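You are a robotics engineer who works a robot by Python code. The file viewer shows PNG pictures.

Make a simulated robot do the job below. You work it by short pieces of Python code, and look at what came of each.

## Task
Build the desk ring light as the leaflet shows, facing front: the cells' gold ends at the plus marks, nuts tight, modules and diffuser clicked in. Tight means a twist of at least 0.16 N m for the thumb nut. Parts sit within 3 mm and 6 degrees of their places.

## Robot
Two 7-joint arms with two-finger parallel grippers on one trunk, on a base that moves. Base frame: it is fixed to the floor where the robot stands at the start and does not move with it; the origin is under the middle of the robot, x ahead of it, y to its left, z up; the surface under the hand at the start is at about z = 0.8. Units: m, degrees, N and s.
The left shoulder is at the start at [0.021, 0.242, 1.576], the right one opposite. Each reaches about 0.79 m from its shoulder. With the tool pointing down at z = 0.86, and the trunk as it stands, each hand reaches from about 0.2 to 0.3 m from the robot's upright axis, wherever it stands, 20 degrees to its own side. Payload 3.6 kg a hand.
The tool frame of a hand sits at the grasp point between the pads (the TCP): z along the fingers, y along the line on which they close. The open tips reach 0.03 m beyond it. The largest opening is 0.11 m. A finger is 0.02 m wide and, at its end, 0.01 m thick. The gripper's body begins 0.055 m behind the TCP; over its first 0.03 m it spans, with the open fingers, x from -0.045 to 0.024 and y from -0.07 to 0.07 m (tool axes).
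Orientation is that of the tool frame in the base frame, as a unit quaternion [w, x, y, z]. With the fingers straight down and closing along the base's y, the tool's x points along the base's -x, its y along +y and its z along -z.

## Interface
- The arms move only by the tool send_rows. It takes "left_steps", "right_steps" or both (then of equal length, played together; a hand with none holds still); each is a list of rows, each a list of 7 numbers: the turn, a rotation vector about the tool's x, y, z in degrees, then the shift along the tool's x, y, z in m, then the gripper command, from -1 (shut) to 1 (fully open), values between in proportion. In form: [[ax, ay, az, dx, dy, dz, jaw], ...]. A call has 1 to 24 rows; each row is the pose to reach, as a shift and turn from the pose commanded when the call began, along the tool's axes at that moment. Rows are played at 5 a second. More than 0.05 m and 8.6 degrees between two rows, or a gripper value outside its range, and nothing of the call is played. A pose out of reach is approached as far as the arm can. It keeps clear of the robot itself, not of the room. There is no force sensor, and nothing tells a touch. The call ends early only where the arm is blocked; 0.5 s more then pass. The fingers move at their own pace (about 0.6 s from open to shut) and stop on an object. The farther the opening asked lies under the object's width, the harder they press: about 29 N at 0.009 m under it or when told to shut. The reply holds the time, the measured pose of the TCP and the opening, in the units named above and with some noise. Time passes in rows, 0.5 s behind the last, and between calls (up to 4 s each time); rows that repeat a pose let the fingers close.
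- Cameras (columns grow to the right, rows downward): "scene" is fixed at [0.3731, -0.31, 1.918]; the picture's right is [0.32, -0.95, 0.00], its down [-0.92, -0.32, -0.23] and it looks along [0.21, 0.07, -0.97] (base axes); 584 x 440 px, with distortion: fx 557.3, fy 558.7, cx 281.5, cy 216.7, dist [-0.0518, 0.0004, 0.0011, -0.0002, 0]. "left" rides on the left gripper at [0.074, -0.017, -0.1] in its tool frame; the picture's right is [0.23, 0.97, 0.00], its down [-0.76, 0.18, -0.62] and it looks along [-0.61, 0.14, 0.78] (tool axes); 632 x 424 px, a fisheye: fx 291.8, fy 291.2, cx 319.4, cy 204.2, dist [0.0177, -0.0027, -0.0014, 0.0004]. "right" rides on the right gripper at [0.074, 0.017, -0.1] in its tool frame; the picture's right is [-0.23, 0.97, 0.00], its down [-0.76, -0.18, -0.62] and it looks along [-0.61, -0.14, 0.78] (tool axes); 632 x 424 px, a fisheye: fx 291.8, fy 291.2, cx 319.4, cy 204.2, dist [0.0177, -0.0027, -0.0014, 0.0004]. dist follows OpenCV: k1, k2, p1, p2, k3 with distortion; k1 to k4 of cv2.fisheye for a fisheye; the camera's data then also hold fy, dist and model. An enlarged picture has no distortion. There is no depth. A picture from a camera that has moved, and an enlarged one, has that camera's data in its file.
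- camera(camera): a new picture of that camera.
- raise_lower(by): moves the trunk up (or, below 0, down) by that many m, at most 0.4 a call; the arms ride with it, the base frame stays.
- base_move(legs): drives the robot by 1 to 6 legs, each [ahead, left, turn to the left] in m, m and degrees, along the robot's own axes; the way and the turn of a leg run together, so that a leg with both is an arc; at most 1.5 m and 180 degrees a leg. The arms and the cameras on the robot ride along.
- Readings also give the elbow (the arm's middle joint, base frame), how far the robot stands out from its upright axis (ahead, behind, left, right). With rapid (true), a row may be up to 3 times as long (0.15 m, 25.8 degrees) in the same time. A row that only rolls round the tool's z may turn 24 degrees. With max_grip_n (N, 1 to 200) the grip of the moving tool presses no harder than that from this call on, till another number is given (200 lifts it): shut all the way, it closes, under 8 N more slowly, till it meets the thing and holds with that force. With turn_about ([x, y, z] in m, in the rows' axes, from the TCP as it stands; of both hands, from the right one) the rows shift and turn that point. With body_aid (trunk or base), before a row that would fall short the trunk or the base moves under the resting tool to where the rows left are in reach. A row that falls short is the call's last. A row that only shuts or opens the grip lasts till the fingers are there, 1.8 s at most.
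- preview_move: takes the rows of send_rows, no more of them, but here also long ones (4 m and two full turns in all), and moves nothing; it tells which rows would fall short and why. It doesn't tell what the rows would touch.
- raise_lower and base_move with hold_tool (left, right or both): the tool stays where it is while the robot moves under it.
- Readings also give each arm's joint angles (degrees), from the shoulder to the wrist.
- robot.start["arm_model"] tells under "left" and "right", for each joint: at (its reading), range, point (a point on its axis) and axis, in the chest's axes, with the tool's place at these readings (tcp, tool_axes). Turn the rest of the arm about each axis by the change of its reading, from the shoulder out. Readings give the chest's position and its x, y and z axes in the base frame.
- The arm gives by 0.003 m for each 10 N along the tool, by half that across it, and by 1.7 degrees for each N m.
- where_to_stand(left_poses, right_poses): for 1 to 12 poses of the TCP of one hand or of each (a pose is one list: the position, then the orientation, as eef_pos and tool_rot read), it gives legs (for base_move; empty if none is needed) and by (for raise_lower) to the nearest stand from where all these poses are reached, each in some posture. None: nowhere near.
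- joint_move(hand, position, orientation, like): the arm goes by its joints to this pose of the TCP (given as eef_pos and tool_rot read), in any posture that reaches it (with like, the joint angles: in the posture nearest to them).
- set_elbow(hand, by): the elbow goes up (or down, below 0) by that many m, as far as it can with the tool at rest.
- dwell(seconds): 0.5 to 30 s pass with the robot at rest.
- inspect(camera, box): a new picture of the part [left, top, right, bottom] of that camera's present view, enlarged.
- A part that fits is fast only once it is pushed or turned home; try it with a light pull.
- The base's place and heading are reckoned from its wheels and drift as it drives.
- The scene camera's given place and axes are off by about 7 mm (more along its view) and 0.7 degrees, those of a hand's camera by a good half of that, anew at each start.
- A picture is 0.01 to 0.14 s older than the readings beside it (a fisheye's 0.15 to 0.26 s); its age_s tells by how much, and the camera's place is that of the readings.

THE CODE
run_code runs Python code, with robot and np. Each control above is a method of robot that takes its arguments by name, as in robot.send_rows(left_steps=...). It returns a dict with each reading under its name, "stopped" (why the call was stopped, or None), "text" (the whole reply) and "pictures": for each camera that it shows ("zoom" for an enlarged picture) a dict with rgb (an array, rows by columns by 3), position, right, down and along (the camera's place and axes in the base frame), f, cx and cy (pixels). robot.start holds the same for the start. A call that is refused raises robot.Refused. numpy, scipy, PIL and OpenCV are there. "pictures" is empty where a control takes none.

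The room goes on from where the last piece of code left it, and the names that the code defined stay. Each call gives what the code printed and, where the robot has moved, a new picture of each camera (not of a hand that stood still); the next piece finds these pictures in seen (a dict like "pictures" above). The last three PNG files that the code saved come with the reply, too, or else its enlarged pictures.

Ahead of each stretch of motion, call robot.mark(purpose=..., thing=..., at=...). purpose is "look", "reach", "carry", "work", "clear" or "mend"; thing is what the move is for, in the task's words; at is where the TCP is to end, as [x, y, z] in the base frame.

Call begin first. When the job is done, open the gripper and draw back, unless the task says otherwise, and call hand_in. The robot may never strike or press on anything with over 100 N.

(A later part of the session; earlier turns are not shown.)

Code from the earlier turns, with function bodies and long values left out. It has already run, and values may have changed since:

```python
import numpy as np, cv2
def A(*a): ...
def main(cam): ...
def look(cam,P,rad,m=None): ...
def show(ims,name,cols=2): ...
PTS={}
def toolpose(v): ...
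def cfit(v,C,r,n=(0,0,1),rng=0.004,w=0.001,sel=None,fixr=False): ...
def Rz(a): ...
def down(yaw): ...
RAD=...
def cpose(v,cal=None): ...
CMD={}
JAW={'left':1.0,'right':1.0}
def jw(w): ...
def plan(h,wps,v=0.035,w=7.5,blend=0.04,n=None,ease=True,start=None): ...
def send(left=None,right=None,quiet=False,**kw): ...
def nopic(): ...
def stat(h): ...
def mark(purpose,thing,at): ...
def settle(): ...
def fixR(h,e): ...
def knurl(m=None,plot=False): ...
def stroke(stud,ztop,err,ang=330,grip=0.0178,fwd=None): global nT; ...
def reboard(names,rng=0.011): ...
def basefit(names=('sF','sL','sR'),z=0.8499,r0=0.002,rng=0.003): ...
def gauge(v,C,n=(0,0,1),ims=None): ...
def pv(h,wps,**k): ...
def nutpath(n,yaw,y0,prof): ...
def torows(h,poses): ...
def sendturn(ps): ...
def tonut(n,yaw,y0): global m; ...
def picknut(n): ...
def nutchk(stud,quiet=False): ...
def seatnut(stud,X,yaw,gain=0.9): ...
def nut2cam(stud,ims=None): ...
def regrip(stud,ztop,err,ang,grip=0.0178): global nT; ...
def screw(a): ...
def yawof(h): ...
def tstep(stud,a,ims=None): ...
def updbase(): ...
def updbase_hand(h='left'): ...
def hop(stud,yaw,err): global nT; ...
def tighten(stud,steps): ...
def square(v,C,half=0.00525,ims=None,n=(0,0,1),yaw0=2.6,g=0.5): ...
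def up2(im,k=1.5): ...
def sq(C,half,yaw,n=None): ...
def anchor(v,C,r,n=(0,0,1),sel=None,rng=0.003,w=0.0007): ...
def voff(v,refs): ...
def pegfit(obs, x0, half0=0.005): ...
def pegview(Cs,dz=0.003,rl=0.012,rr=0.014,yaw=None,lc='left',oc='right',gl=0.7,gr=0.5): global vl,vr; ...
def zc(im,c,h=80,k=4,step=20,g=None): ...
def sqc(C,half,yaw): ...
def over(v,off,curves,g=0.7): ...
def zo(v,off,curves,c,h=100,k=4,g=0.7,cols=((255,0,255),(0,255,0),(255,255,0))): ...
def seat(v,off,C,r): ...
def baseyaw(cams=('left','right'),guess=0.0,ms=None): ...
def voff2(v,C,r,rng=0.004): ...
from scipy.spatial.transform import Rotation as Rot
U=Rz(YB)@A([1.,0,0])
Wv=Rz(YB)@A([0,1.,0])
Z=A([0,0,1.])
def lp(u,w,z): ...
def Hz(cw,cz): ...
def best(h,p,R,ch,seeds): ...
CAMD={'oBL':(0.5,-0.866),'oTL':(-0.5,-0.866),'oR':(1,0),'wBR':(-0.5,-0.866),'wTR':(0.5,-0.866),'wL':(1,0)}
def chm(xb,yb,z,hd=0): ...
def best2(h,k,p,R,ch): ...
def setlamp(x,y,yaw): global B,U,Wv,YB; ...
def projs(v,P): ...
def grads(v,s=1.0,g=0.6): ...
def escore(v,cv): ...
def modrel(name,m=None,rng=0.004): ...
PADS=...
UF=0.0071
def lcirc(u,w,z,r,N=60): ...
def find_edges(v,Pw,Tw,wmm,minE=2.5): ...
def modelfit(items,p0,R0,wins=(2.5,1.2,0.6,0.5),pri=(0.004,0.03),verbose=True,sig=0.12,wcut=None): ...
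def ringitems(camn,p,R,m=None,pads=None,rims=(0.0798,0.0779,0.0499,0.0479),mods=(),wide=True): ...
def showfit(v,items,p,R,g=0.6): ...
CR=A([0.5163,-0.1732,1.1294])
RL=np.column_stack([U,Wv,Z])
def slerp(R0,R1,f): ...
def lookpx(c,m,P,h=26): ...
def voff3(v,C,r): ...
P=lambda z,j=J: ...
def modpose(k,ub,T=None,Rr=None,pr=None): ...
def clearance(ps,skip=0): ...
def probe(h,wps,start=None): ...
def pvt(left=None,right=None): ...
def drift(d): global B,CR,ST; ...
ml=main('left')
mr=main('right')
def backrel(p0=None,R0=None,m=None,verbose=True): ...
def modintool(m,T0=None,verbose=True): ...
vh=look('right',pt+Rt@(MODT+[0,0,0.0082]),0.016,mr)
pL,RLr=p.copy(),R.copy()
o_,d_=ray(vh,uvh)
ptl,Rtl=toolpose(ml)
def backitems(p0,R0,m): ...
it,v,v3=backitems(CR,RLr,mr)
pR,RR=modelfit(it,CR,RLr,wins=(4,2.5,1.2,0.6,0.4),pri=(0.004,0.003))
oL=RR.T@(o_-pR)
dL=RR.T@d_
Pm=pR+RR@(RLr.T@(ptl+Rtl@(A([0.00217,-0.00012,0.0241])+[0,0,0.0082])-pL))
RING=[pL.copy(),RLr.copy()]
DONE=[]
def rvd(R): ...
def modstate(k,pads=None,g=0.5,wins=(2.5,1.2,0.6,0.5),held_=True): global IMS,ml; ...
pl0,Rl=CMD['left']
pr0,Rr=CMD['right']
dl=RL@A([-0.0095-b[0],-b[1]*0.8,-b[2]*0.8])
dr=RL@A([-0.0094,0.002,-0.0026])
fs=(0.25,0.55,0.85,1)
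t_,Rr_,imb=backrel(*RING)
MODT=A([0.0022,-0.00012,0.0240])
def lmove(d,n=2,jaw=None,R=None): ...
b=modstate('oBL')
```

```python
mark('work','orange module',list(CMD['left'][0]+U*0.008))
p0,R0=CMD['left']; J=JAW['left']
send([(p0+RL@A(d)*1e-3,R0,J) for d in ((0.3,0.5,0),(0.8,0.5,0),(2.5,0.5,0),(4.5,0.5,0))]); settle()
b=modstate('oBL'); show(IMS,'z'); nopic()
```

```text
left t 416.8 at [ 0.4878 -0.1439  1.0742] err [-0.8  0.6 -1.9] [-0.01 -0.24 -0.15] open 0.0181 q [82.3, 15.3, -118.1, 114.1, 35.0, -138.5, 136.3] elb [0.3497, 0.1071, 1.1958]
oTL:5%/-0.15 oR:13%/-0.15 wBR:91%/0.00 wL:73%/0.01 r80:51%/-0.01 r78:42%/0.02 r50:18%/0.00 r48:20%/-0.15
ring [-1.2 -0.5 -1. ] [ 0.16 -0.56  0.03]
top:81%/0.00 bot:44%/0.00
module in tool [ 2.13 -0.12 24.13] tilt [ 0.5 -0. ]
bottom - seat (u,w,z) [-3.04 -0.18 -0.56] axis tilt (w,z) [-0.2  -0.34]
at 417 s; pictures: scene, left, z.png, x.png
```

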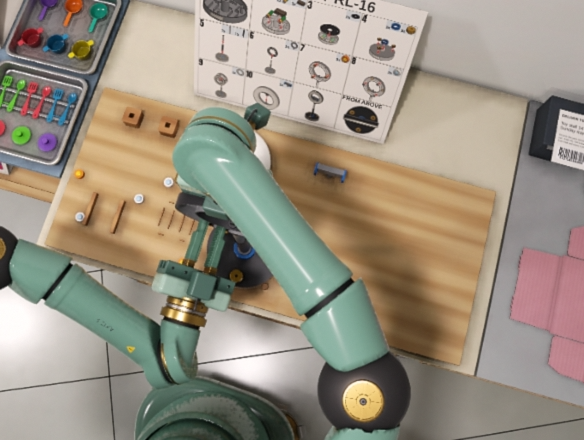

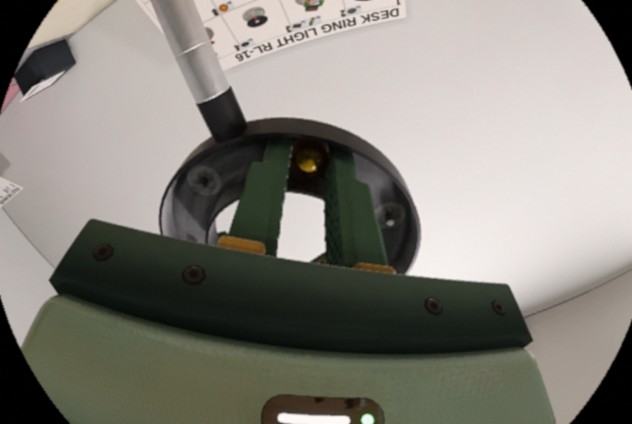

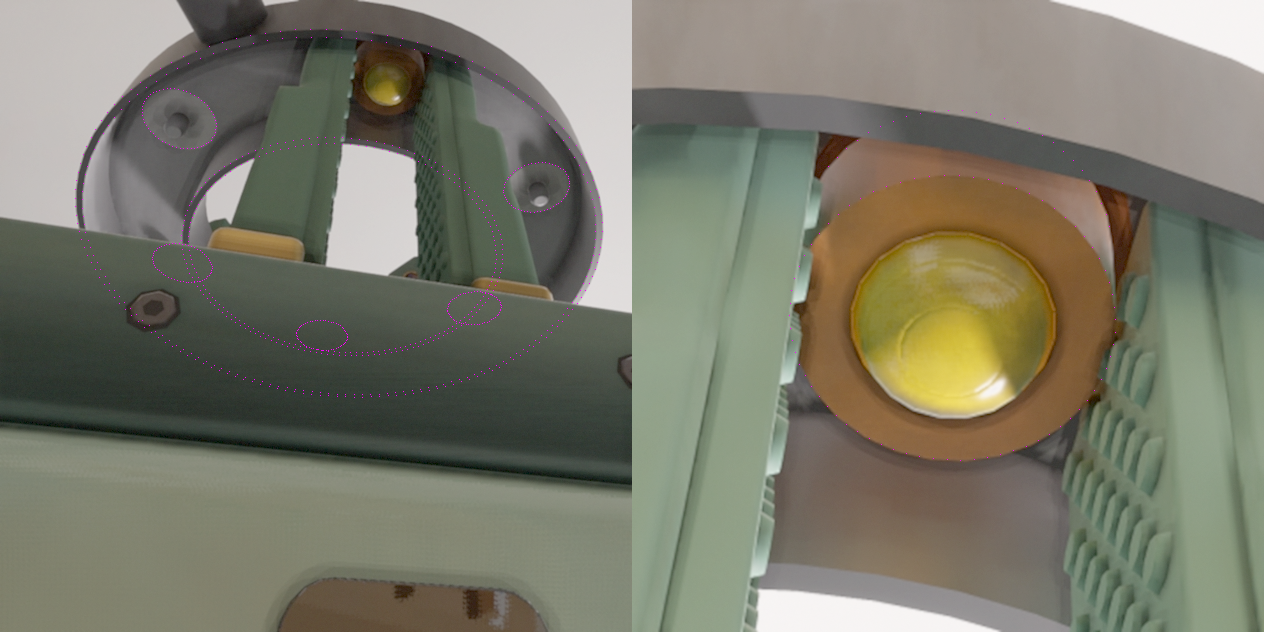

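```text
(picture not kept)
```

```python
lmove((7,0,0.2),n=3); stat('right'); b=modstate('oBL'); print(baseyaw(('right',),2.6)); show(IMS,'z'); nopic()
```

```text
left t 418.3 at [ 0.4926 -0.144   1.075 ] err [-3.1  0.2 -1.3] [-0.01 -0.09 -0.38] open 0.0181 q [83.1, 15.4, -118.3, 113.6, 34.7, -136.9, 135.9] elb [0.3515, 0.1023, 1.1988]
right t 418.8 at [ 0.538  -0.1723  1.1611] err [ 0.7 -4.   1.3] [ 0.37  0.3  -0.6 ] open 0.1095 q [105.9, -1.9, -94.7, 54.5, 139.4, -112.8, -89.5] elb [0.3532, -0.3957, 1.332]
wBR:93%/0.01 wL:71%/0.03 r80:48%/-0.01 r78:43%/0.03 r50:16%/-0.01 r48:20%/-0.14
ring [ 0.7 -1.1 -1. ] [ 0.26 -1.78 -0.45]
top:80%/0.01 bot:44%/-0.01
module in tool [ 2.12 -0.04 24.17] tilt [ 0.2 -0.1]
bottom - seat (u,w,z) [-1.38  0.1  -0.24] axis tilt (w,z) [ 0.08 -1.71]
right [60, -60] yaw 2.48 [ 0.5174 -0.1721]
[(np.float64(2.484010675407076), array([ 0.5174, -0.1721]))]
at 419 s; pictures: scene, left, z.png, x.png
```

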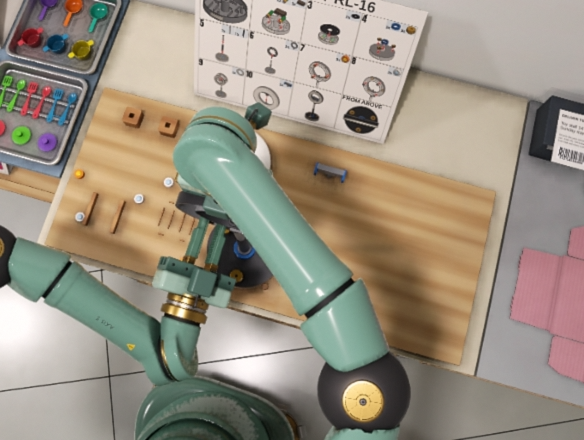

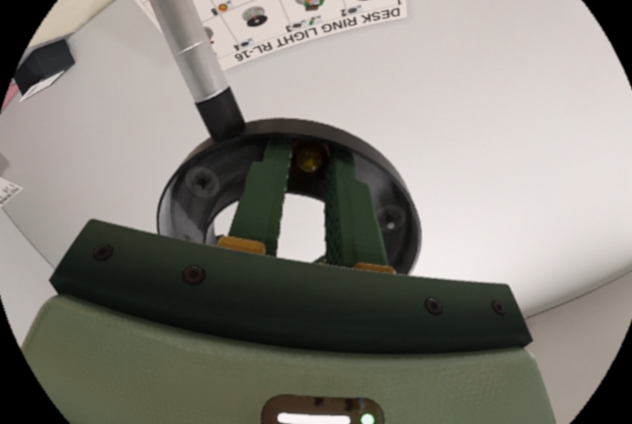

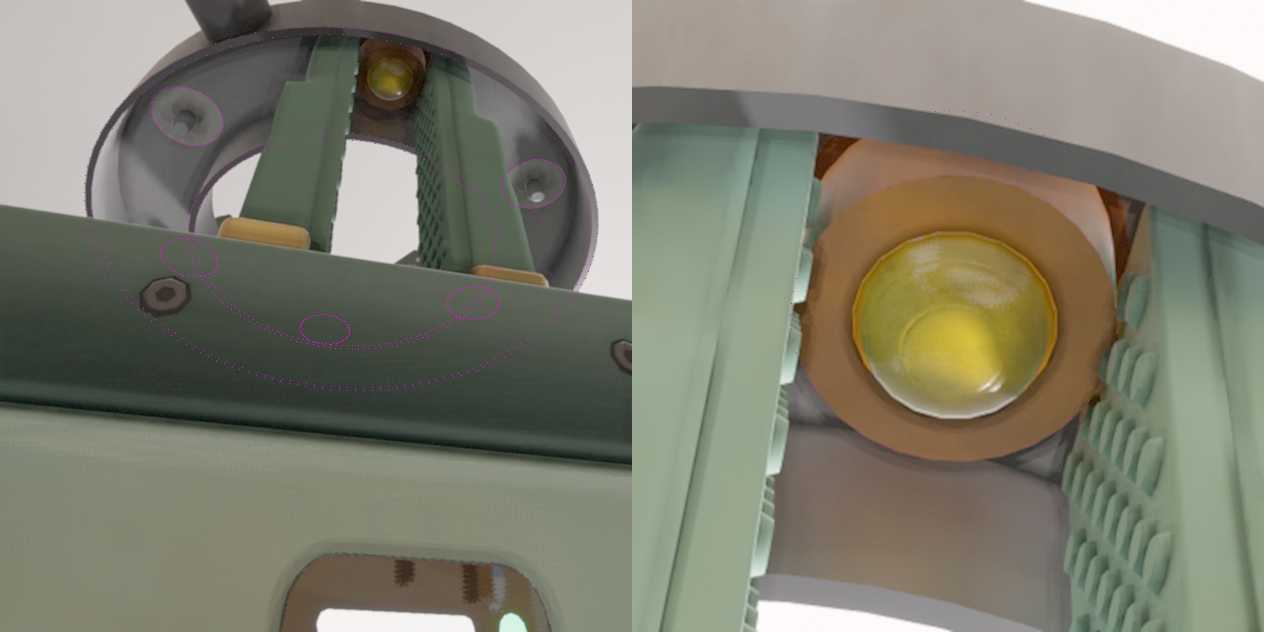

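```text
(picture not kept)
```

```python
lmove((5,0,0),n=3); stat('right'); b=modstate('oBL'); print(baseyaw(('right',),2.6)); show(IMS,'z'); nopic()
```

```text
left t 419.6 at [ 0.4943 -0.1438  1.0749] err [-6.3  0.1 -1.4] [-0.02 -0.06 -0.29] open 0.0181 q [83.3, 15.3, -118.4, 113.3, 34.5, -136.2, 135.6] elb [0.3523, 0.1085, 1.2017]
right t 420.4 at [ 0.5399 -0.172   1.1604] err [ 2.6 -3.7  0.6] [ 0.45  0.02 -1.1 ] open 0.1095 q [105.9, -1.9, -94.7, 54.3, 139.2, -112.6, -89.3] elb [0.3532, -0.3957, 1.332]
wBR:95%/0.01 wL:70%/0.00 r80:48%/0.01 r78:40%/0.04 r50:16%/-0.03 r48:20%/-0.16
ring [ 2.  -1.4 -1.1] [ 0.51 -1.81 -1.04]
top:83%/0.01 bot:48%/0.00
module in tool [ 2.16 -0.03 24.17] tilt [-0.9  0.1]
bottom - seat (u,w,z) [-1.36  0.12 -0.35] axis tilt (w,z) [ 0.73 -1.76]
right [60, -60] yaw 1.35 [ 0.5198 -0.17  ]
[(np.float64(1.3506069197390373), array([ 0.5198, -0.17  ]))]
at 420 s; pictures: scene, z.png, x.png
```

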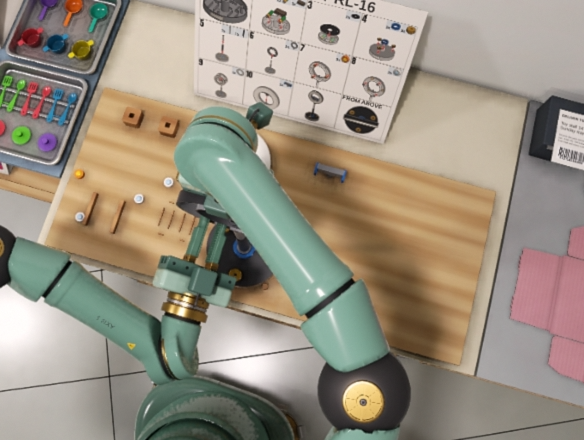

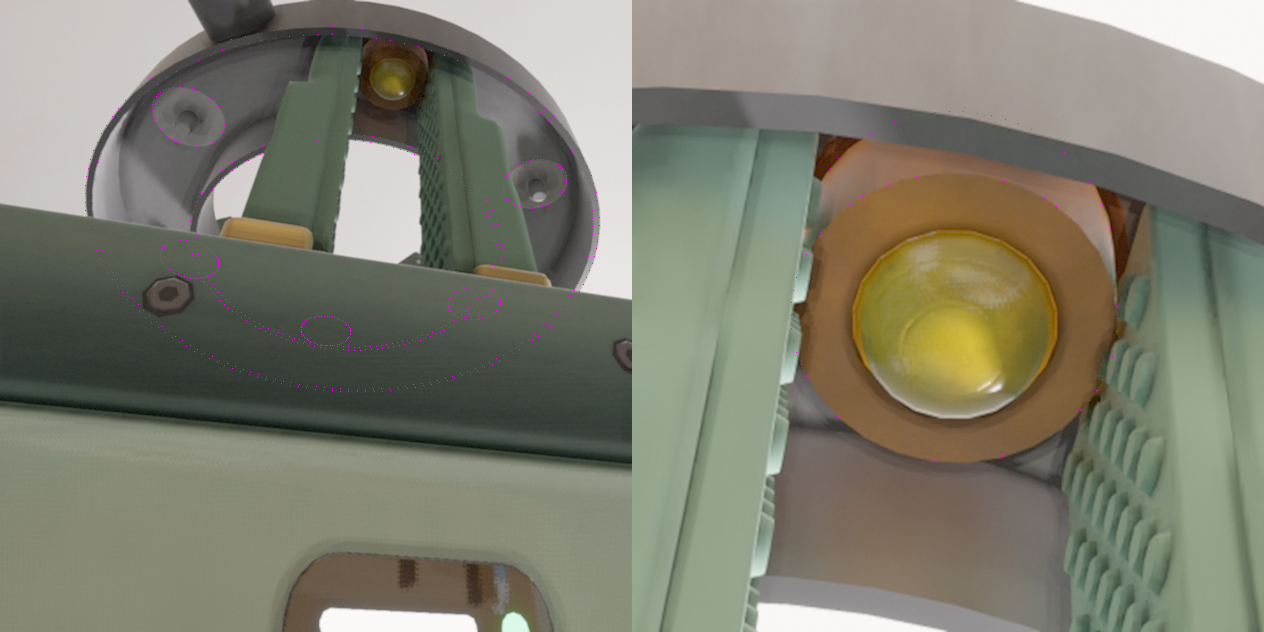

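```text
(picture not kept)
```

```python
lmove((-14,0,0),n=4); stat('right'); b=modstate('oBL'); print(baseyaw(('right',),2.0)); show(IMS,'z'); nopic()
```

```text
left t 421.5 at [ 0.4853 -0.1447  1.0762] err [-1.4 -0.1 -0.1] [ 0.03 -0.12 -0.13] open 0.0181 q [81.4, 15.7, -117.0, 114.6, 34.4, -138.9, 135.3] elb [0.3516, 0.1056, 1.1914]
right t 422.0 at [ 0.5381 -0.1712  1.1604] err [ 0.8 -2.9  0.6] [ 0.3   0.38 -0.21] open 0.1095 q [105.8, -1.9, -94.7, 54.7, 139.5, -112.9, -89.7] elb [0.3532, -0.3957, 1.332]
oTL:6%/0.02 wBR:10%/-0.01 wL:15%/0.06 r80:14%/0.14 r78:14%/-0.06 r50:6%/-0.20 r48:6%/0.03
ring [ 0.2  0.9 -2.7] [-0.86 -2.69 -2.12]
top:81%/0.01 bot:40%/0.00
module in tool [ 2.18 -0.04 24.14] tilt [-0.9  0.1]
bottom - seat (u,w,z) [-9.96 -1.23  3.49] axis tilt (w,z) [ 1.99 -2.54]
right [60, -60] yaw 1.31 [ 0.5198 -0.17  ]
[(np.float64(1.3139707940543235), array([ 0.5198, -0.17  ]))]
at 422 s; pictures: scene, left, z.png, x.png
```

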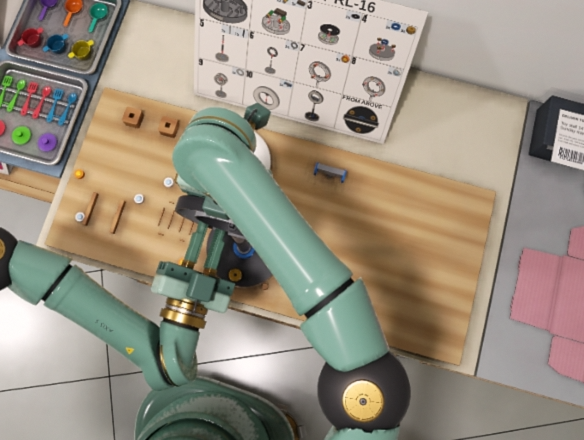

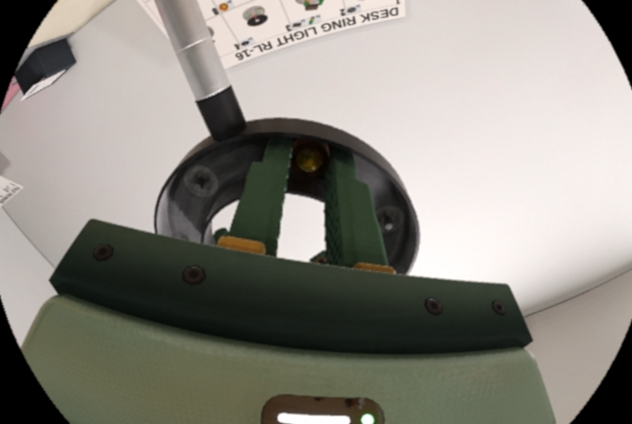

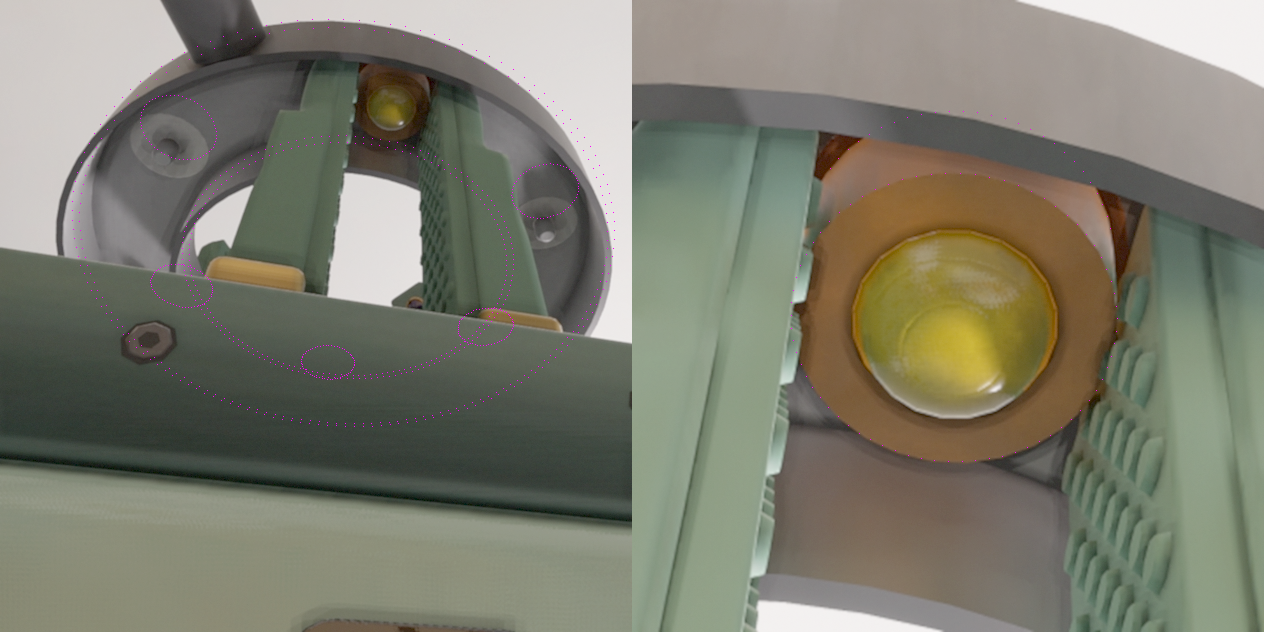

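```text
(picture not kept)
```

```python
def ringfromhand(k,gap=0.0013,rv_=(0,0,0)):
    pt,Rt=toolpose(main('left')); R=RL@Rot.from_rotvec(np.radians(rv_)).as_matrix()
    RING[0]=pt+Rt@(MODT+[0,0,0.0082])-R@A([UF-gap,*PADS[k]]); RING[1]=R
ringfromhand('oBL',rv_=(0.4,-1.8,-0.3)); b=modstate('oBL'); show(IMS,'z'); nopic()
```

```text
wBR:93%/0.02 wL:68%/0.00 r80:48%/-0.01 r78:41%/0.05 r50:17%/-0.02 r48:20%/-0.19
ring [-7.1 -2.5 -0.4] [ 1.49 -1.77 -0.86]
top:81%/0.01 bot:40%/0.00
module in tool [ 2.19 -0.04 24.12] tilt [-0.9  0.1]
bottom - seat (u,w,z) [-1.31  0.07 -0.37] axis tilt (w,z) [ 0.69 -1.64]
at 422 s; pictures: z.png, x.png
```

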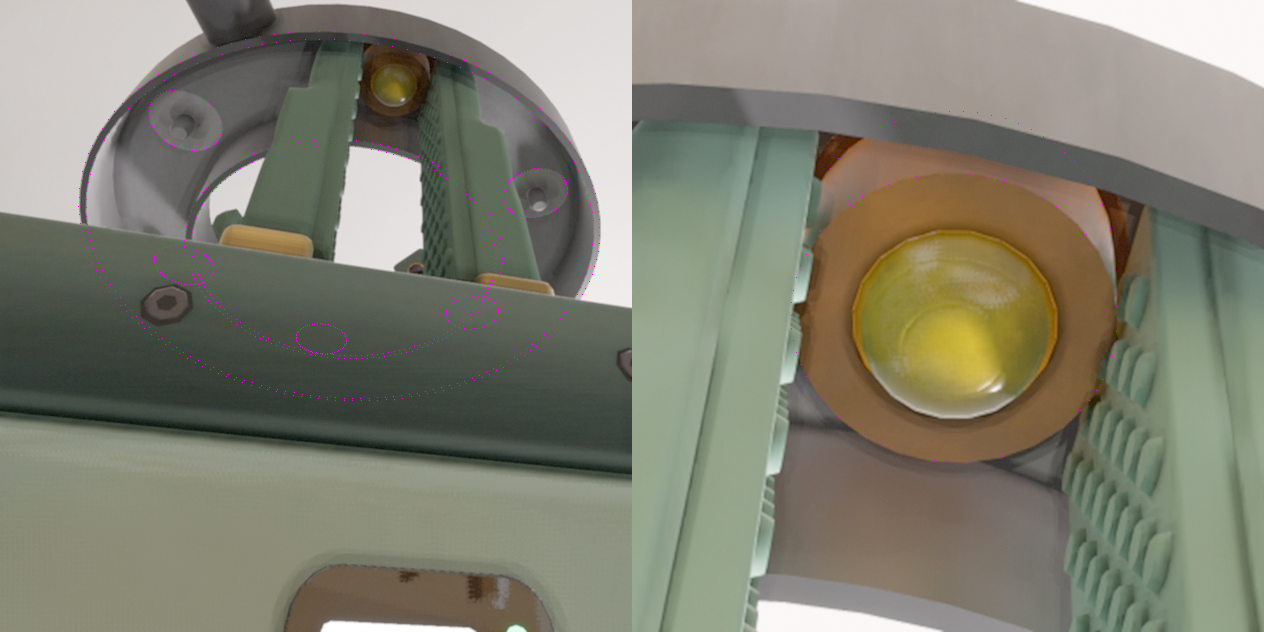

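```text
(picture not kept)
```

```python
def chk(cams=('right','scene'),names=('o3','w2','o2','nF','nL','nR')):
    for c in cams:
        m=main(c); s=c
        for n in names:
            try:
                v=lookpx(c,m,PTS[n],18 if c!='scene' else 12); o=cfit(v,PTS[n],RAD[n],rng=0.006,w=0.0008)
                if o[2]>0.6: s+=' | %s %s'%(n,np.round((o[0]-PTS[n])[:2]*1e3,1))
            except Exception as e: pass
        print(s)
chk(); nopic()
```

```text
right | o3 [0.1 2.5] | w2 [0.4 2.6] | o2 [0.5 3.5] | nL [3.  2.7] | nR [0.8 2.8]
scene | w2 [0.1 0.3] | o2 [-0. -0.] | nF [1.7 2.8]
at 422 s; pictures: x.png
```

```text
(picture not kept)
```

```python
def release(fwd,back=0.034,opn=0.025):
    p0,R0=CMD['left']; J=JAW['left']; z=R0[:,2]; p1=p0+z*fwd
    return [(p0+z*fwd*0.6,R0,J),(p1,R0,J),(p1,R0,jw(opn)),(p1,R0,jw(opn))],p1,R0
def topick(name,xoff,yaw,p1,R0,zh=0.860,back=0.034,opn=0.025,via=None):
    M=PTS[name]; Rp=down(yaw); T=A([M[0],M[1],zh])-Rp[:,0]*xoff; q=p1-R0[:,2]*back
    mid=via if via is not None else A([min(q[0],T[0])-0.004,0.5*(q[1]+T[1])+0.02,0.5*(q[2]+0.93)])
    JAW['left']=jw(opn)
    ps=plan('left',[(q,R0,jw(opn),0.6),(mid,slerp(R0,Rp,0.55),jw(0.03)),(T+[0,0,0.05],Rp,jw(0.034)),(T,Rp,None,0.6)],blend=0.015,start=(p1,R0),w=8.2,v=0.04)
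    return ps,T
rel,p1,R0=release(0.0058)
J0=JAW['left']; ps,T=topick('o3',-0.0018,0,p1,R0); JAW['left']=J0
print(len(ps),clearance(ps)); print(pvt(left=ps)[:300])
mark('clear','orange module',list(p1-U*0.034)); send(rel); DONE.append('oBL')
mark('reach','orange module',[T[0],T[1],0.846]); send(ps[:24]); 
if len(ps)>24: send(ps[24:])
settle(); c,pt,Rt,o=modrel('o3'); nopic()
```

```text
17 [0, 11, 17, 18, 29, 44, 59, 61, 55, 50, 49, 55, 69, 88, 110, 131, 139]
every row is in reach
left t 422.9 at [ 0.4909 -0.1441  1.0756] err [-1.5  0.2 -0.8] [-0.05 -0.25 -0.16] open 0.025 q [82.1, 15.6, -117.4, 113.8, 34.0, -137.2, 135.0] elb [0.352, 0.1028, 1.1961]
left t 426.8 at [ 0.4543 -0.0643  0.8604] err [-0.4 -1.7  0.4] [ 0.21 -0.22 -0.19] open 0.033 q [65.1, 28.3, -89.3, 87.8, 90.8, -90.8, 89.7] elb [0.3044, 0.1744, 1.1321]
o3 [ 0.457  -0.062   0.8223] r 9.48 inl 0.88 tool [ 0.455  -0.0622  0.8611]
at 427 s; pictures: scene, left, x.png
```

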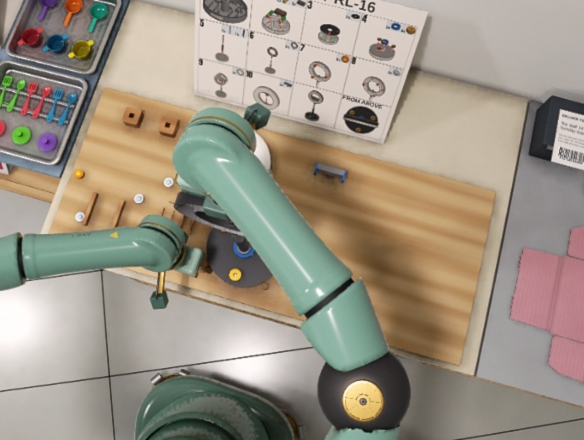

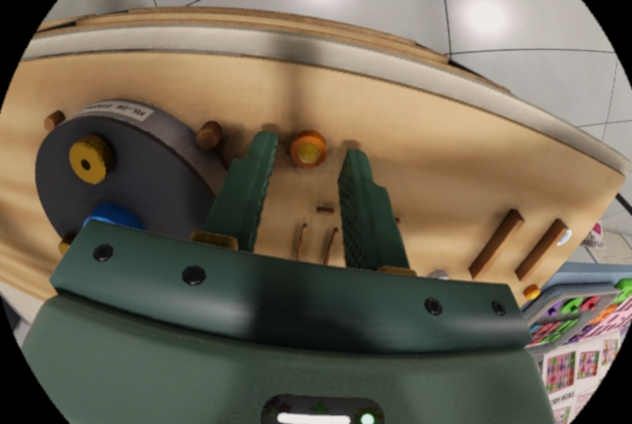

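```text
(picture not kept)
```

```python
def grabmod(name,xoff):
    global MODT
    c,pt,Rt,o=modrel(name); cp=cpose(main('left'))[0]; c=cp+(c-cp)*(0.00946/o[1])**0.7
    d=c-Rt[:,0]*xoff-pt; d[2]=c[2]+0.0242-pt[2]; print('move',np.round(d*1e3,1))
    assert np.abs(d[:2]).max()<0.006
    p0,R0=CMD['left']
    send([(p0+d*[1,1,f],R0,jw(w_)) for f,w_ in zip((0.4,0.8,1,1,1),(0.034,0.030,0.026,0.010,0.010))]); settle()
    m=main('left'); pt,Rt=toolpose(m); T0=A([xoff,0,0.0242])
    v=look('left',pt+Rt@T0,0.016,m); o=cfit(v,pt+Rt@T0,0.0095,rng=0.003,w=0.0007); cp=cpose(m)[0]
    T1=Rt.T@(cp+(o[0]-cp)*0.00946/o[1]-pt)
    T2,vm,itm,pm_,Rm_=modintool(m,T1)
    print('by rim',np.round(T1*1e3,2),'z reading gives %.1f'%((pt[2]-0.8223)*1e3))
    MODT=0.5*(T1+T2); return showfit(vm,itm,pm_,Rm_)
def topeg(k,lift=0.04):
    pm,Rm=modpose(k,-0.022,Rr=RL,pr=CR); p0,R0=CMD['left']
    mid=A([min(p0[0],0.47)-0.012,0.5*(p0[1]+pm[1])+0.025,0.5*(0.90+pm[2])+0.02])
    ps=plan('left',[(p0+[0,0,lift],None,None),(mid,slerp(R0,Rm,0.6),None),(pm-U*0.012+Wv*0.008-Z*0.005,Rm,None),(pm,Rm,None,0.5)],blend=0.02,w=8.2,v=0.04)
    return ps,pm
im=grabmod('o3',-0.0018)
ps,pm=topeg('oTL'); print(len(ps),clearance(ps)); print(pvt(left=ps[:24])[:400])
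pm2,Rm2=modpose('oTL',0.012); print(pvt(left=(ps+[(pm+(pm2-pm)*f,Rm2,JAW['left']) for f in (0.4,0.7,1)])[:24])[:400])
show([im],'z'); nopic()
```

```text
o3 [ 0.457  -0.062   0.8223] r 9.48 inl 0.88 tool [ 0.455  -0.0622  0.8611]
move [  0.1   0.2 -14.4]
left t 428.8 at [ 0.4542 -0.0612  0.8449] err [-0.6  1.2 -0.7] [ 0.22 -0.02 -0.1 ] open 0.0179 q [63.5, 27.5, -89.4, 85.4, 89.1, -89.0, 87.8] elb [0.2983, 0.1666, 1.122]
top:77%/0.01 bot:100%/-0.01
module in tool [-1.63 -0.07 22.29] tilt [ 0.5 -0.5]
by rim [-1.81 -0.05 22.56] z reading gives 22.5
15 [140, 106, 76, 51, 37, 42, 53, 56, 38, 27, 25, 25, 24, 18, 13]
every row is in reach
every row is in reach
at 429 s; pictures: scene, left, z.png, x.png
```

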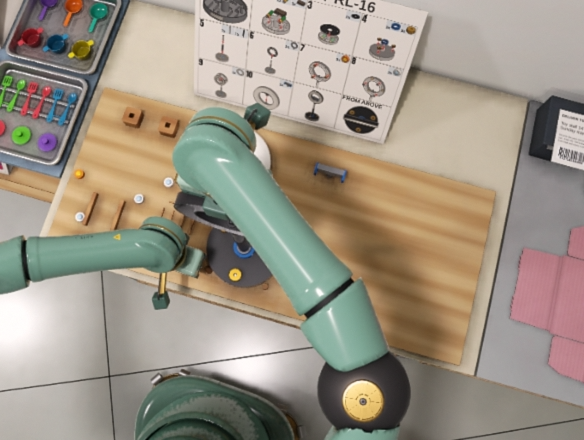

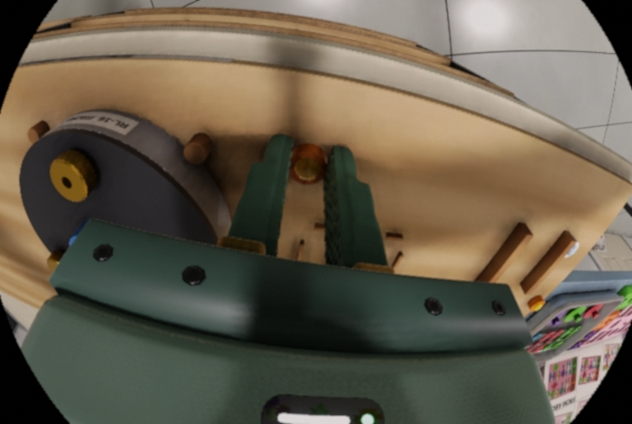

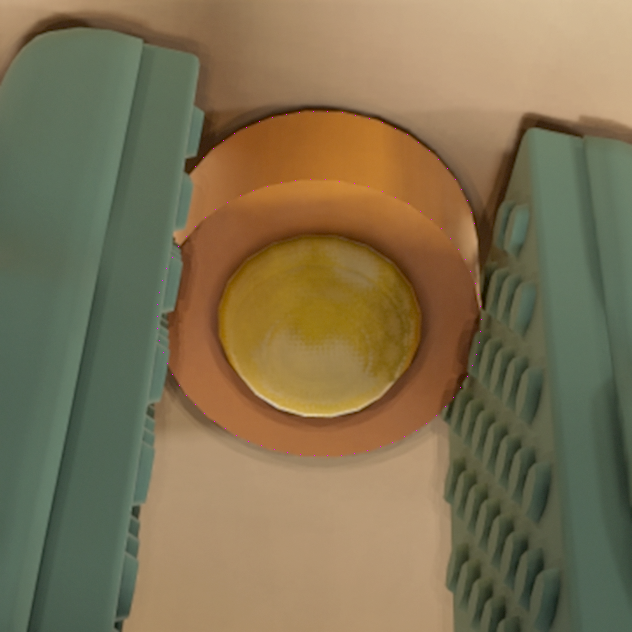

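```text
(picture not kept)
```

```python
def measmod(xoff,z0=0.0242):
    global MODT
    m=main('left'); pt,Rt=toolpose(m); T0=A([xoff,0,z0])
    v=look('left',pt+Rt@T0,0.016,m); o=cfit(v,pt+Rt@T0,0.0095,rng=0.003,w=0.0007); cp=cpose(m)[0]
    T1=Rt.T@(cp+(o[0]-cp)*0.00946/o[1]-pt)
    T2,vm,itm,pm_,Rm_=modintool(m,T1)
    print('by rim',np.round(T1*1e3,2),'z reading gives %.1f'%((pt[2]-0.8223)*1e3))
    MODT=0.5*(T1+T2); return showfit(vm,itm,pm_,Rm_)
p0,R0=CMD['left']; mark('mend','orange module',list(p0+[0,0,0.002]))
q=p0+[0,0,0.002]
send([(p0,R0,jw(0.023)),(q,R0,jw(0.023)),(q,R0,jw(0.023)),(q,R0,jw(0.010)),(q,R0,jw(0.010))]); settle()
im=measmod(-0.0018); nopic()
```

```text
left t 430.9 at [ 0.4556 -0.06    0.8466] err [ 0.7  2.4 -1.1] [ 0.15 -0.16 -0.15] open 0.0179 q [63.6, 27.7, -89.3, 85.5, 89.3, -89.2, 87.9] elb [0.3029, 0.1673, 1.1266]
top:77%/0.00 bot:96%/-0.11
module in tool [-1.65 -0.11 24.41] tilt [ 0.5 -0.5]
by rim [-1.71 -0.1  24.5 ] z reading gives 24.3
at 431 s; pictures: scene, x.png
```

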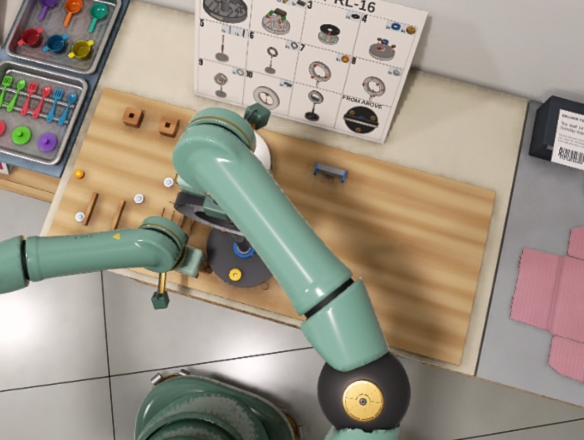

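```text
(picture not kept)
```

```python
ps,pm=topeg('oTL'); pr0,Rr=CMD['right']
pr=[(pr0+U*0.0015*min(1,(i+1)/3),Rr,JAW['right']) for i in range(len(ps))]
mark('carry','orange module',pm); send(ps,pr); settle()
RING[0]=CR+U*0.0; RING[1]=RL@Rot.from_rotvec(np.radians([0.2,-0.5,0])).as_matrix()
b=modstate('oTL',pads=[x for x in PADS],wins=(3,2,1.2,0.6,0.5)); show(IMS,'z'); nopic()
```

```text
left t 434.9 at [ 0.46   -0.1435  1.1845] err [-1.9  1.   1.2] [ 0.13 -0.16 -0.04] open 0.0179 q [58.1, 19.0, -77.8, 129.1, 13.3, -129.7, 146.2] elb [0.3004, 0.1212, 1.1009]
right t 434.9 at [ 0.5396 -0.17    1.1609] err [ 0.8 -1.7  1.1] [ 0.22  0.39 -0.24] open 0.1095 q [105.6, -2.3, -94.6, 53.7, 139.4, -113.1, -90.1] elb [0.3561, -0.3946, 1.3333]
oBL:11%/-0.17 oTL:53%/0.00 wTR:80%/0.03 wL:61%/-0.02 r80:54%/0.12 r78:47%/0.00 r50:74%/0.03 r48:90%/-0.07
ring [ 0.3  0.9 -0.9] [0.05 0.16 0.07]
top:72%/0.01 bot:96%/-0.02
module in tool [-1.52 -0.15 24.31] tilt [ 0.7 -0.3]
bottom - seat (u,w,z) [-31.57  -0.32   1.68] axis tilt (w,z) [-0.12  0.25]
at 435 s; pictures: scene, left, z.png, x.png
```

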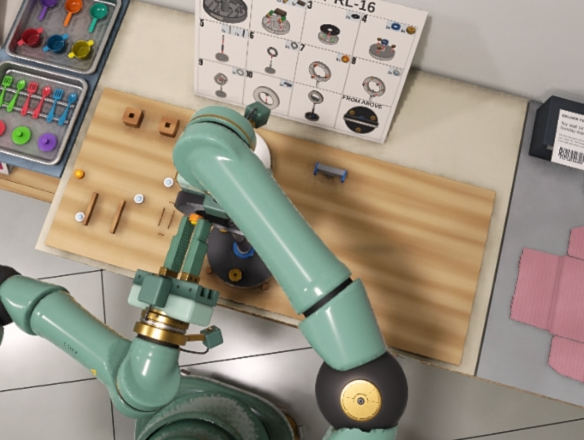

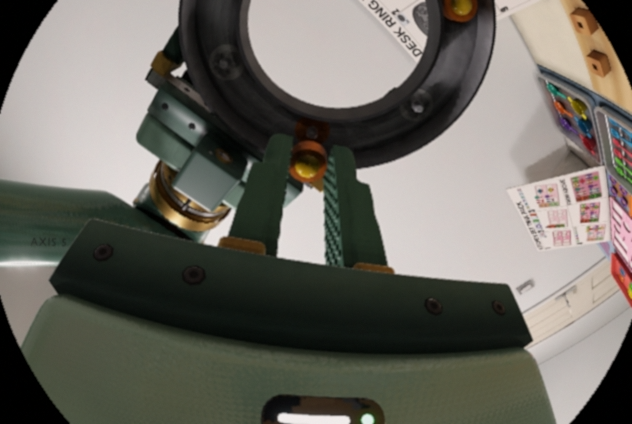

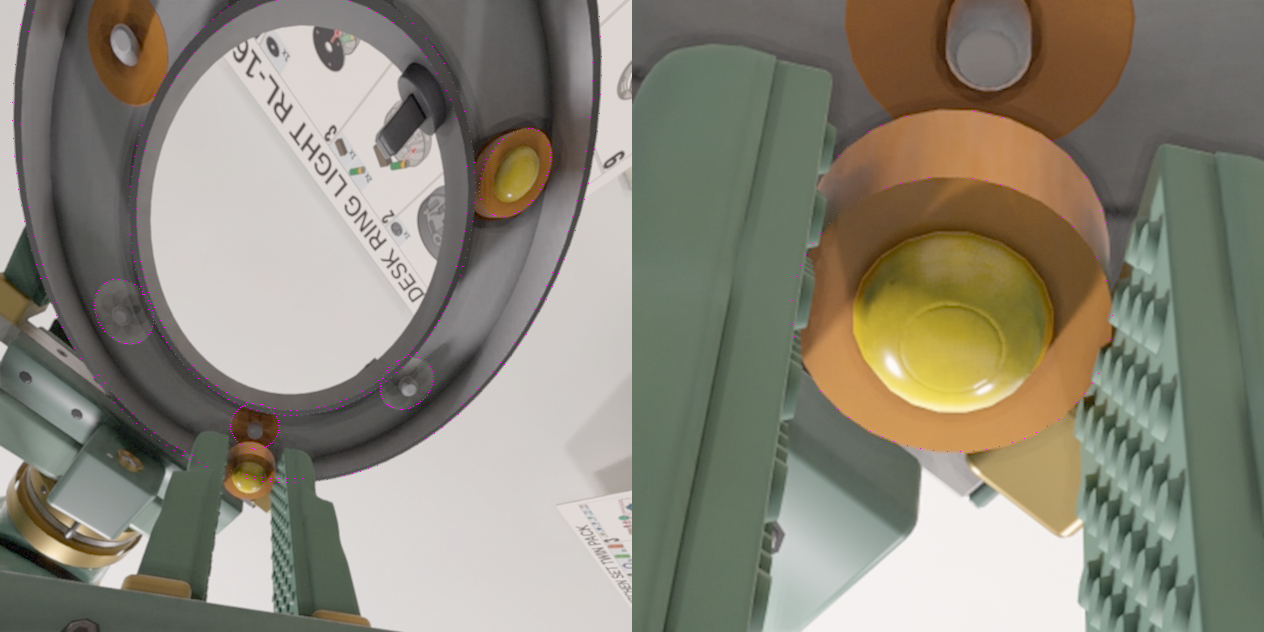

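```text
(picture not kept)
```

```python
def modheight(k,m,p,R,camn='left'):
    v=look(camn,p+R@A([UF-0.009,*PADS[k]]),0.016,m)
    it=[('top',v,*lcirc(0,0,0,0.00946,72),4),('dome',v,*lcirc(0,0,0,0.0061,72),0.7)][:1]
    c0=p+R@A([UF-0.009,*PADS[k]]); c,_=modelfit(it,c0,R,wins=(2,1,0.5),pri=(0.002,1e-4),verbose=False)
    cp=cpose(v)[0]; a=R.T@(cp-p); d=R.T@(c-cp); s=((A(PADS[k])-a[1:])@d[1:])/(d[1:]@d[1:]); x=a+s*d
    print(k,'top above floor %.2f'%((UF-x[0])*1e3),'side miss',np.round((x[1:]-A(PADS[k]))*1e3,2),'view %.0f deg'%np.degrees(np.arctan2(np.linalg.norm(d[1:]),d[0])))
    return showfit(v,it,c,R,0.6)
im=modheight('oBL',ml,*RING); show([im],'z'); nopic()
```

```text
oBL top above floor 8.89 side miss [0.04 0.03] view 25 deg
at 435 s; pictures: z.png, x.png
```

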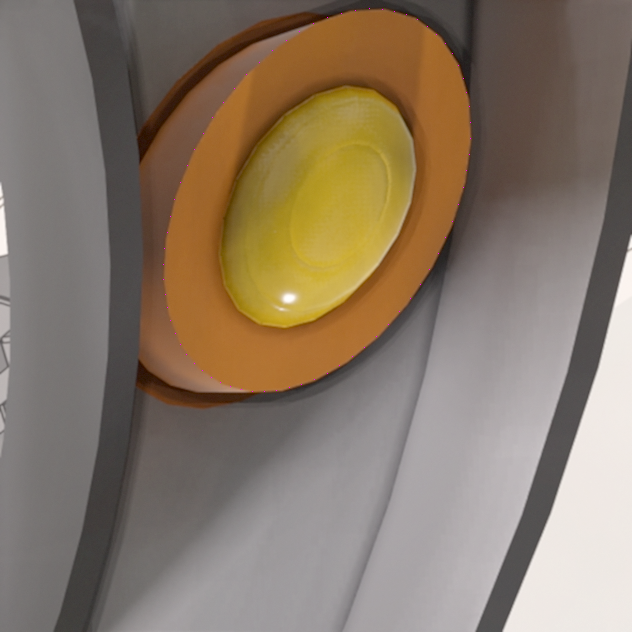

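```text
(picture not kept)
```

```python
def ringitems(camn,p,R,m=None,pads=None,rims=(0.0798,0.0779,0.0499,0.0479),mods=(),wide=True):
    m=main(camn) if m is None else m; it=[]; vs={}
    for k in (PADS if pads is None else pads):
        try: v=look(camn,p+R@A([UF,*PADS[k]]),0.016,m)
        except Exception: continue
        if k in mods: it.append((k,v,*lcirc(UF-0.0089,*PADS[k],0.00946),3))
        else: it.append((k,v,*lcirc(UF,*PADS[k],0.01043),3))
        vs[k]=v
    try: v=look(camn,p+R@A([-0.01,0,0]),0.085,m)
    except Exception: v=m
    vs['wide']=v
    for r_ in rims: it.append(('r%d'%round(r_*1e3),v,*lcirc(-0.0098,0,0,r_,144),0.8))
    return it,vs
MODT=A([-0.0016,-0.00012,0.0244])
mark('carry','orange module',list(CMD['left'][0]+U*0.022))
lmove((-9.5-b[0]*1e3,-b[1]*1e3*0.9,-b[2]*1e3*0.9),n=4); b=modstate('oTL'); show(IMS,'z'); nopic()
```

```text
left t 436.4 at [ 0.483  -0.142   1.1818] err [-0.9  1.2 -0.1] [ 0.18 -0.11  0.06] open 0.0179 q [60.1, 20.1, -77.8, 125.6, 12.9, -124.6, 145.9] elb [0.3046, 0.127, 1.1097]
oBL:95%/-0.01 wTR:80%/0.03 wL:65%/-0.03 r80:54%/0.12 r78:49%/-0.01 r50:75%/0.04 r48:98%/-0.05
ring [ 1.7  1.1 -1.2] [0.08 0.02 0.18]
top:77%/0.01 bot:96%/-0.02
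module in tool [-1.46 -0.16 24.2 ] tilt [ 0.6 -0.2]
bottom - seat (u,w,z) [-9.91  0.3  -0.39] axis tilt (w,z) [-0.15  0.11]
at 437 s; pictures: scene, left, z.png, x.png
```

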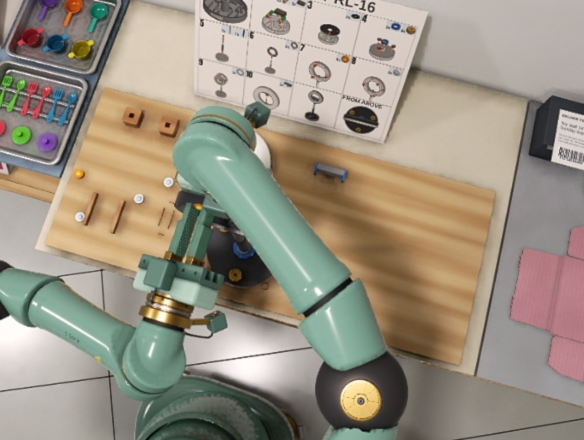

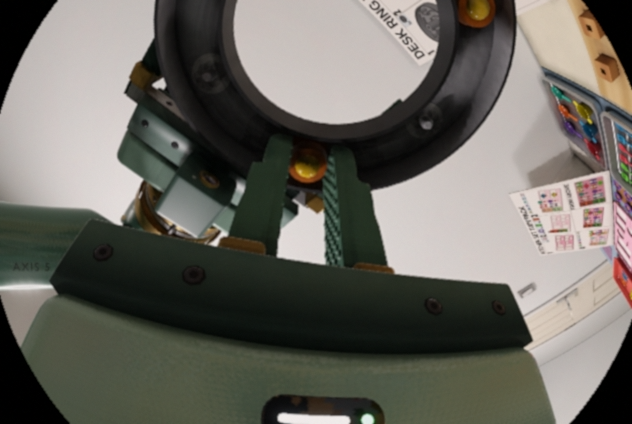

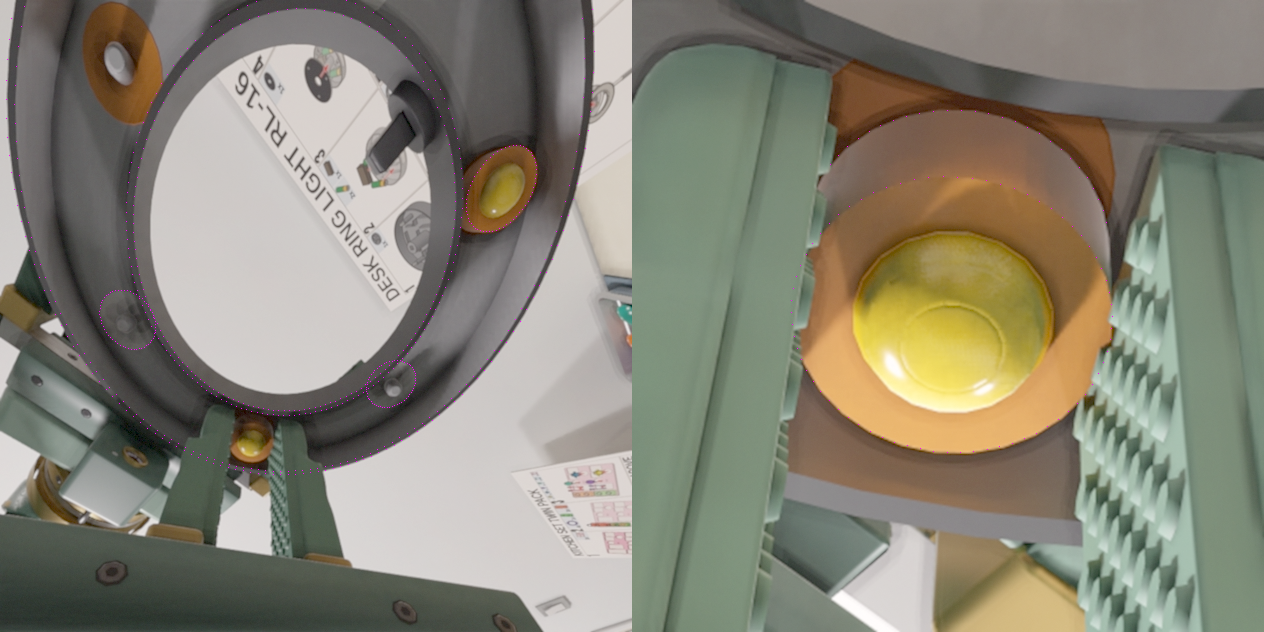

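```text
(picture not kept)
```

```python
def slide(b,to=-0.0028,bias=0.0003,k=None,gain=0.75):
    cw,cz=CAMD[k]; e=(b[1:]-bias*A([cw,cz]))*gain; p0,R0=CMD['left']; J=JAW['left']; D=to-b[0]
    send([(p0+RL@A([D*f,-e[0],-e[1]]),R0,J) for f in (0.1,0.3,0.65,1)]); settle()
mark('work','orange module',list(CMD['left'][0]+U*0.009))
slide(b,k='oTL'); b=modstate('oTL'); show(IMS,'z'); nopic()
```

```text
left t 438.1 at [ 0.4887 -0.1423  1.1809] err [-2.3  0.9 -1. ] [ 0.   -0.2   0.01] open 0.0179 q [60.8, 20.3, -77.8, 124.3, 12.6, -122.9, 145.8] elb [0.3078, 0.1328, 1.1135]
oBL:96%/-0.02 wTR:80%/0.04 wL:63%/-0.04 r80:47%/0.11 r78:50%/-0.01 r50:71%/0.05 r48:98%/-0.06
ring [ 0.3  1.  -1.6] [-0.11 -0.04  0.11]
top:70%/0.01 bot:22%/-0.02
module in tool [-1.65 -0.12 24.51] tilt [ 0.4 -0.2]
bottom - seat (u,w,z) [-2.46 -0.13 -0.81] axis tilt (w,z) [-0.11  0.17]
at 439 s; pictures: scene, left, z.png, x.png
```

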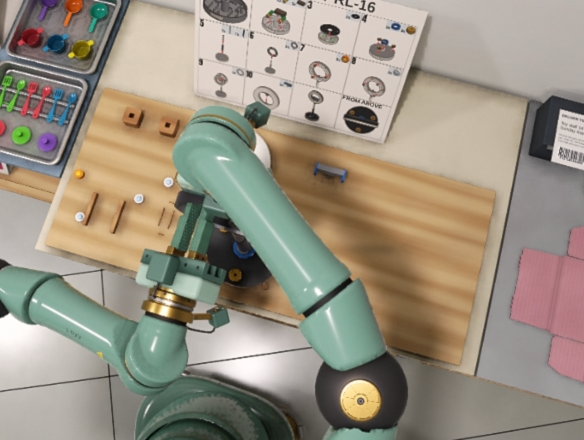

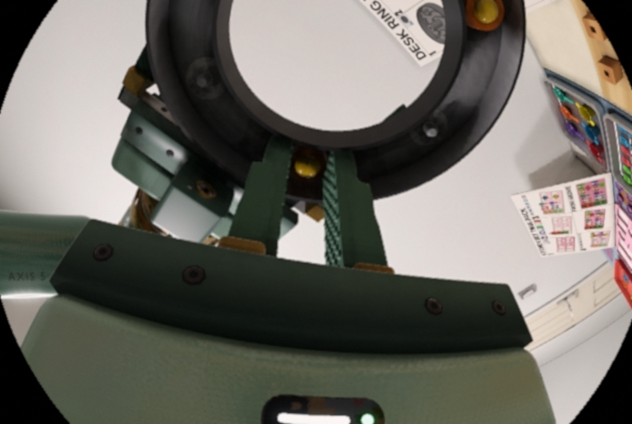

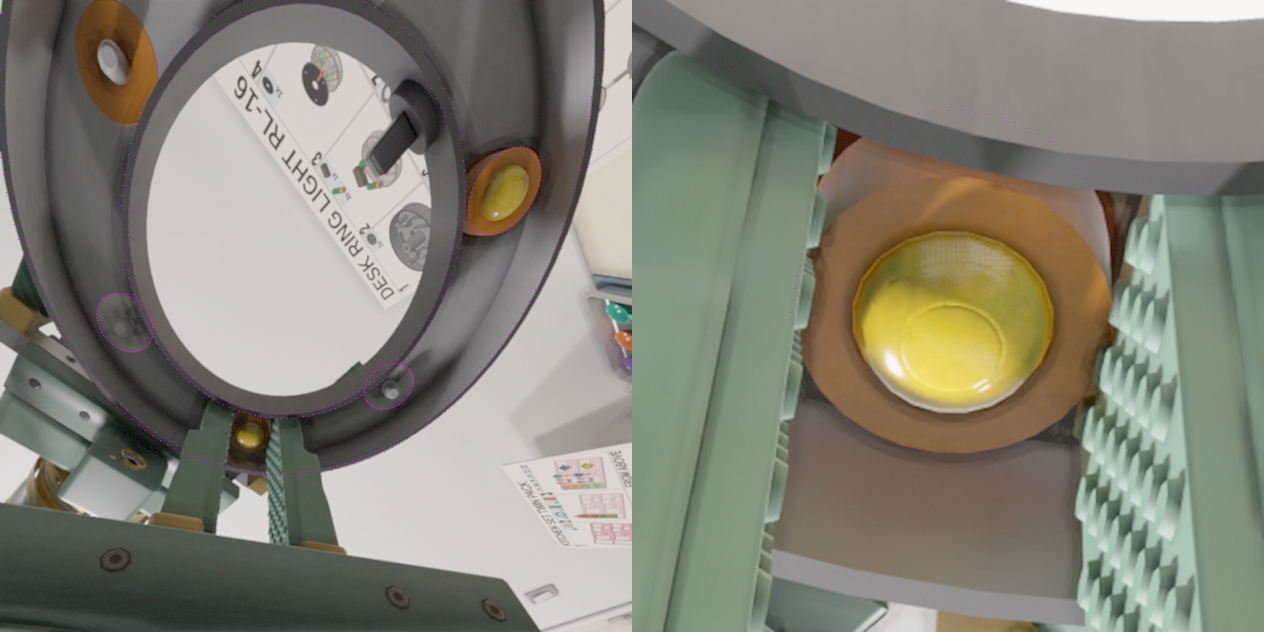

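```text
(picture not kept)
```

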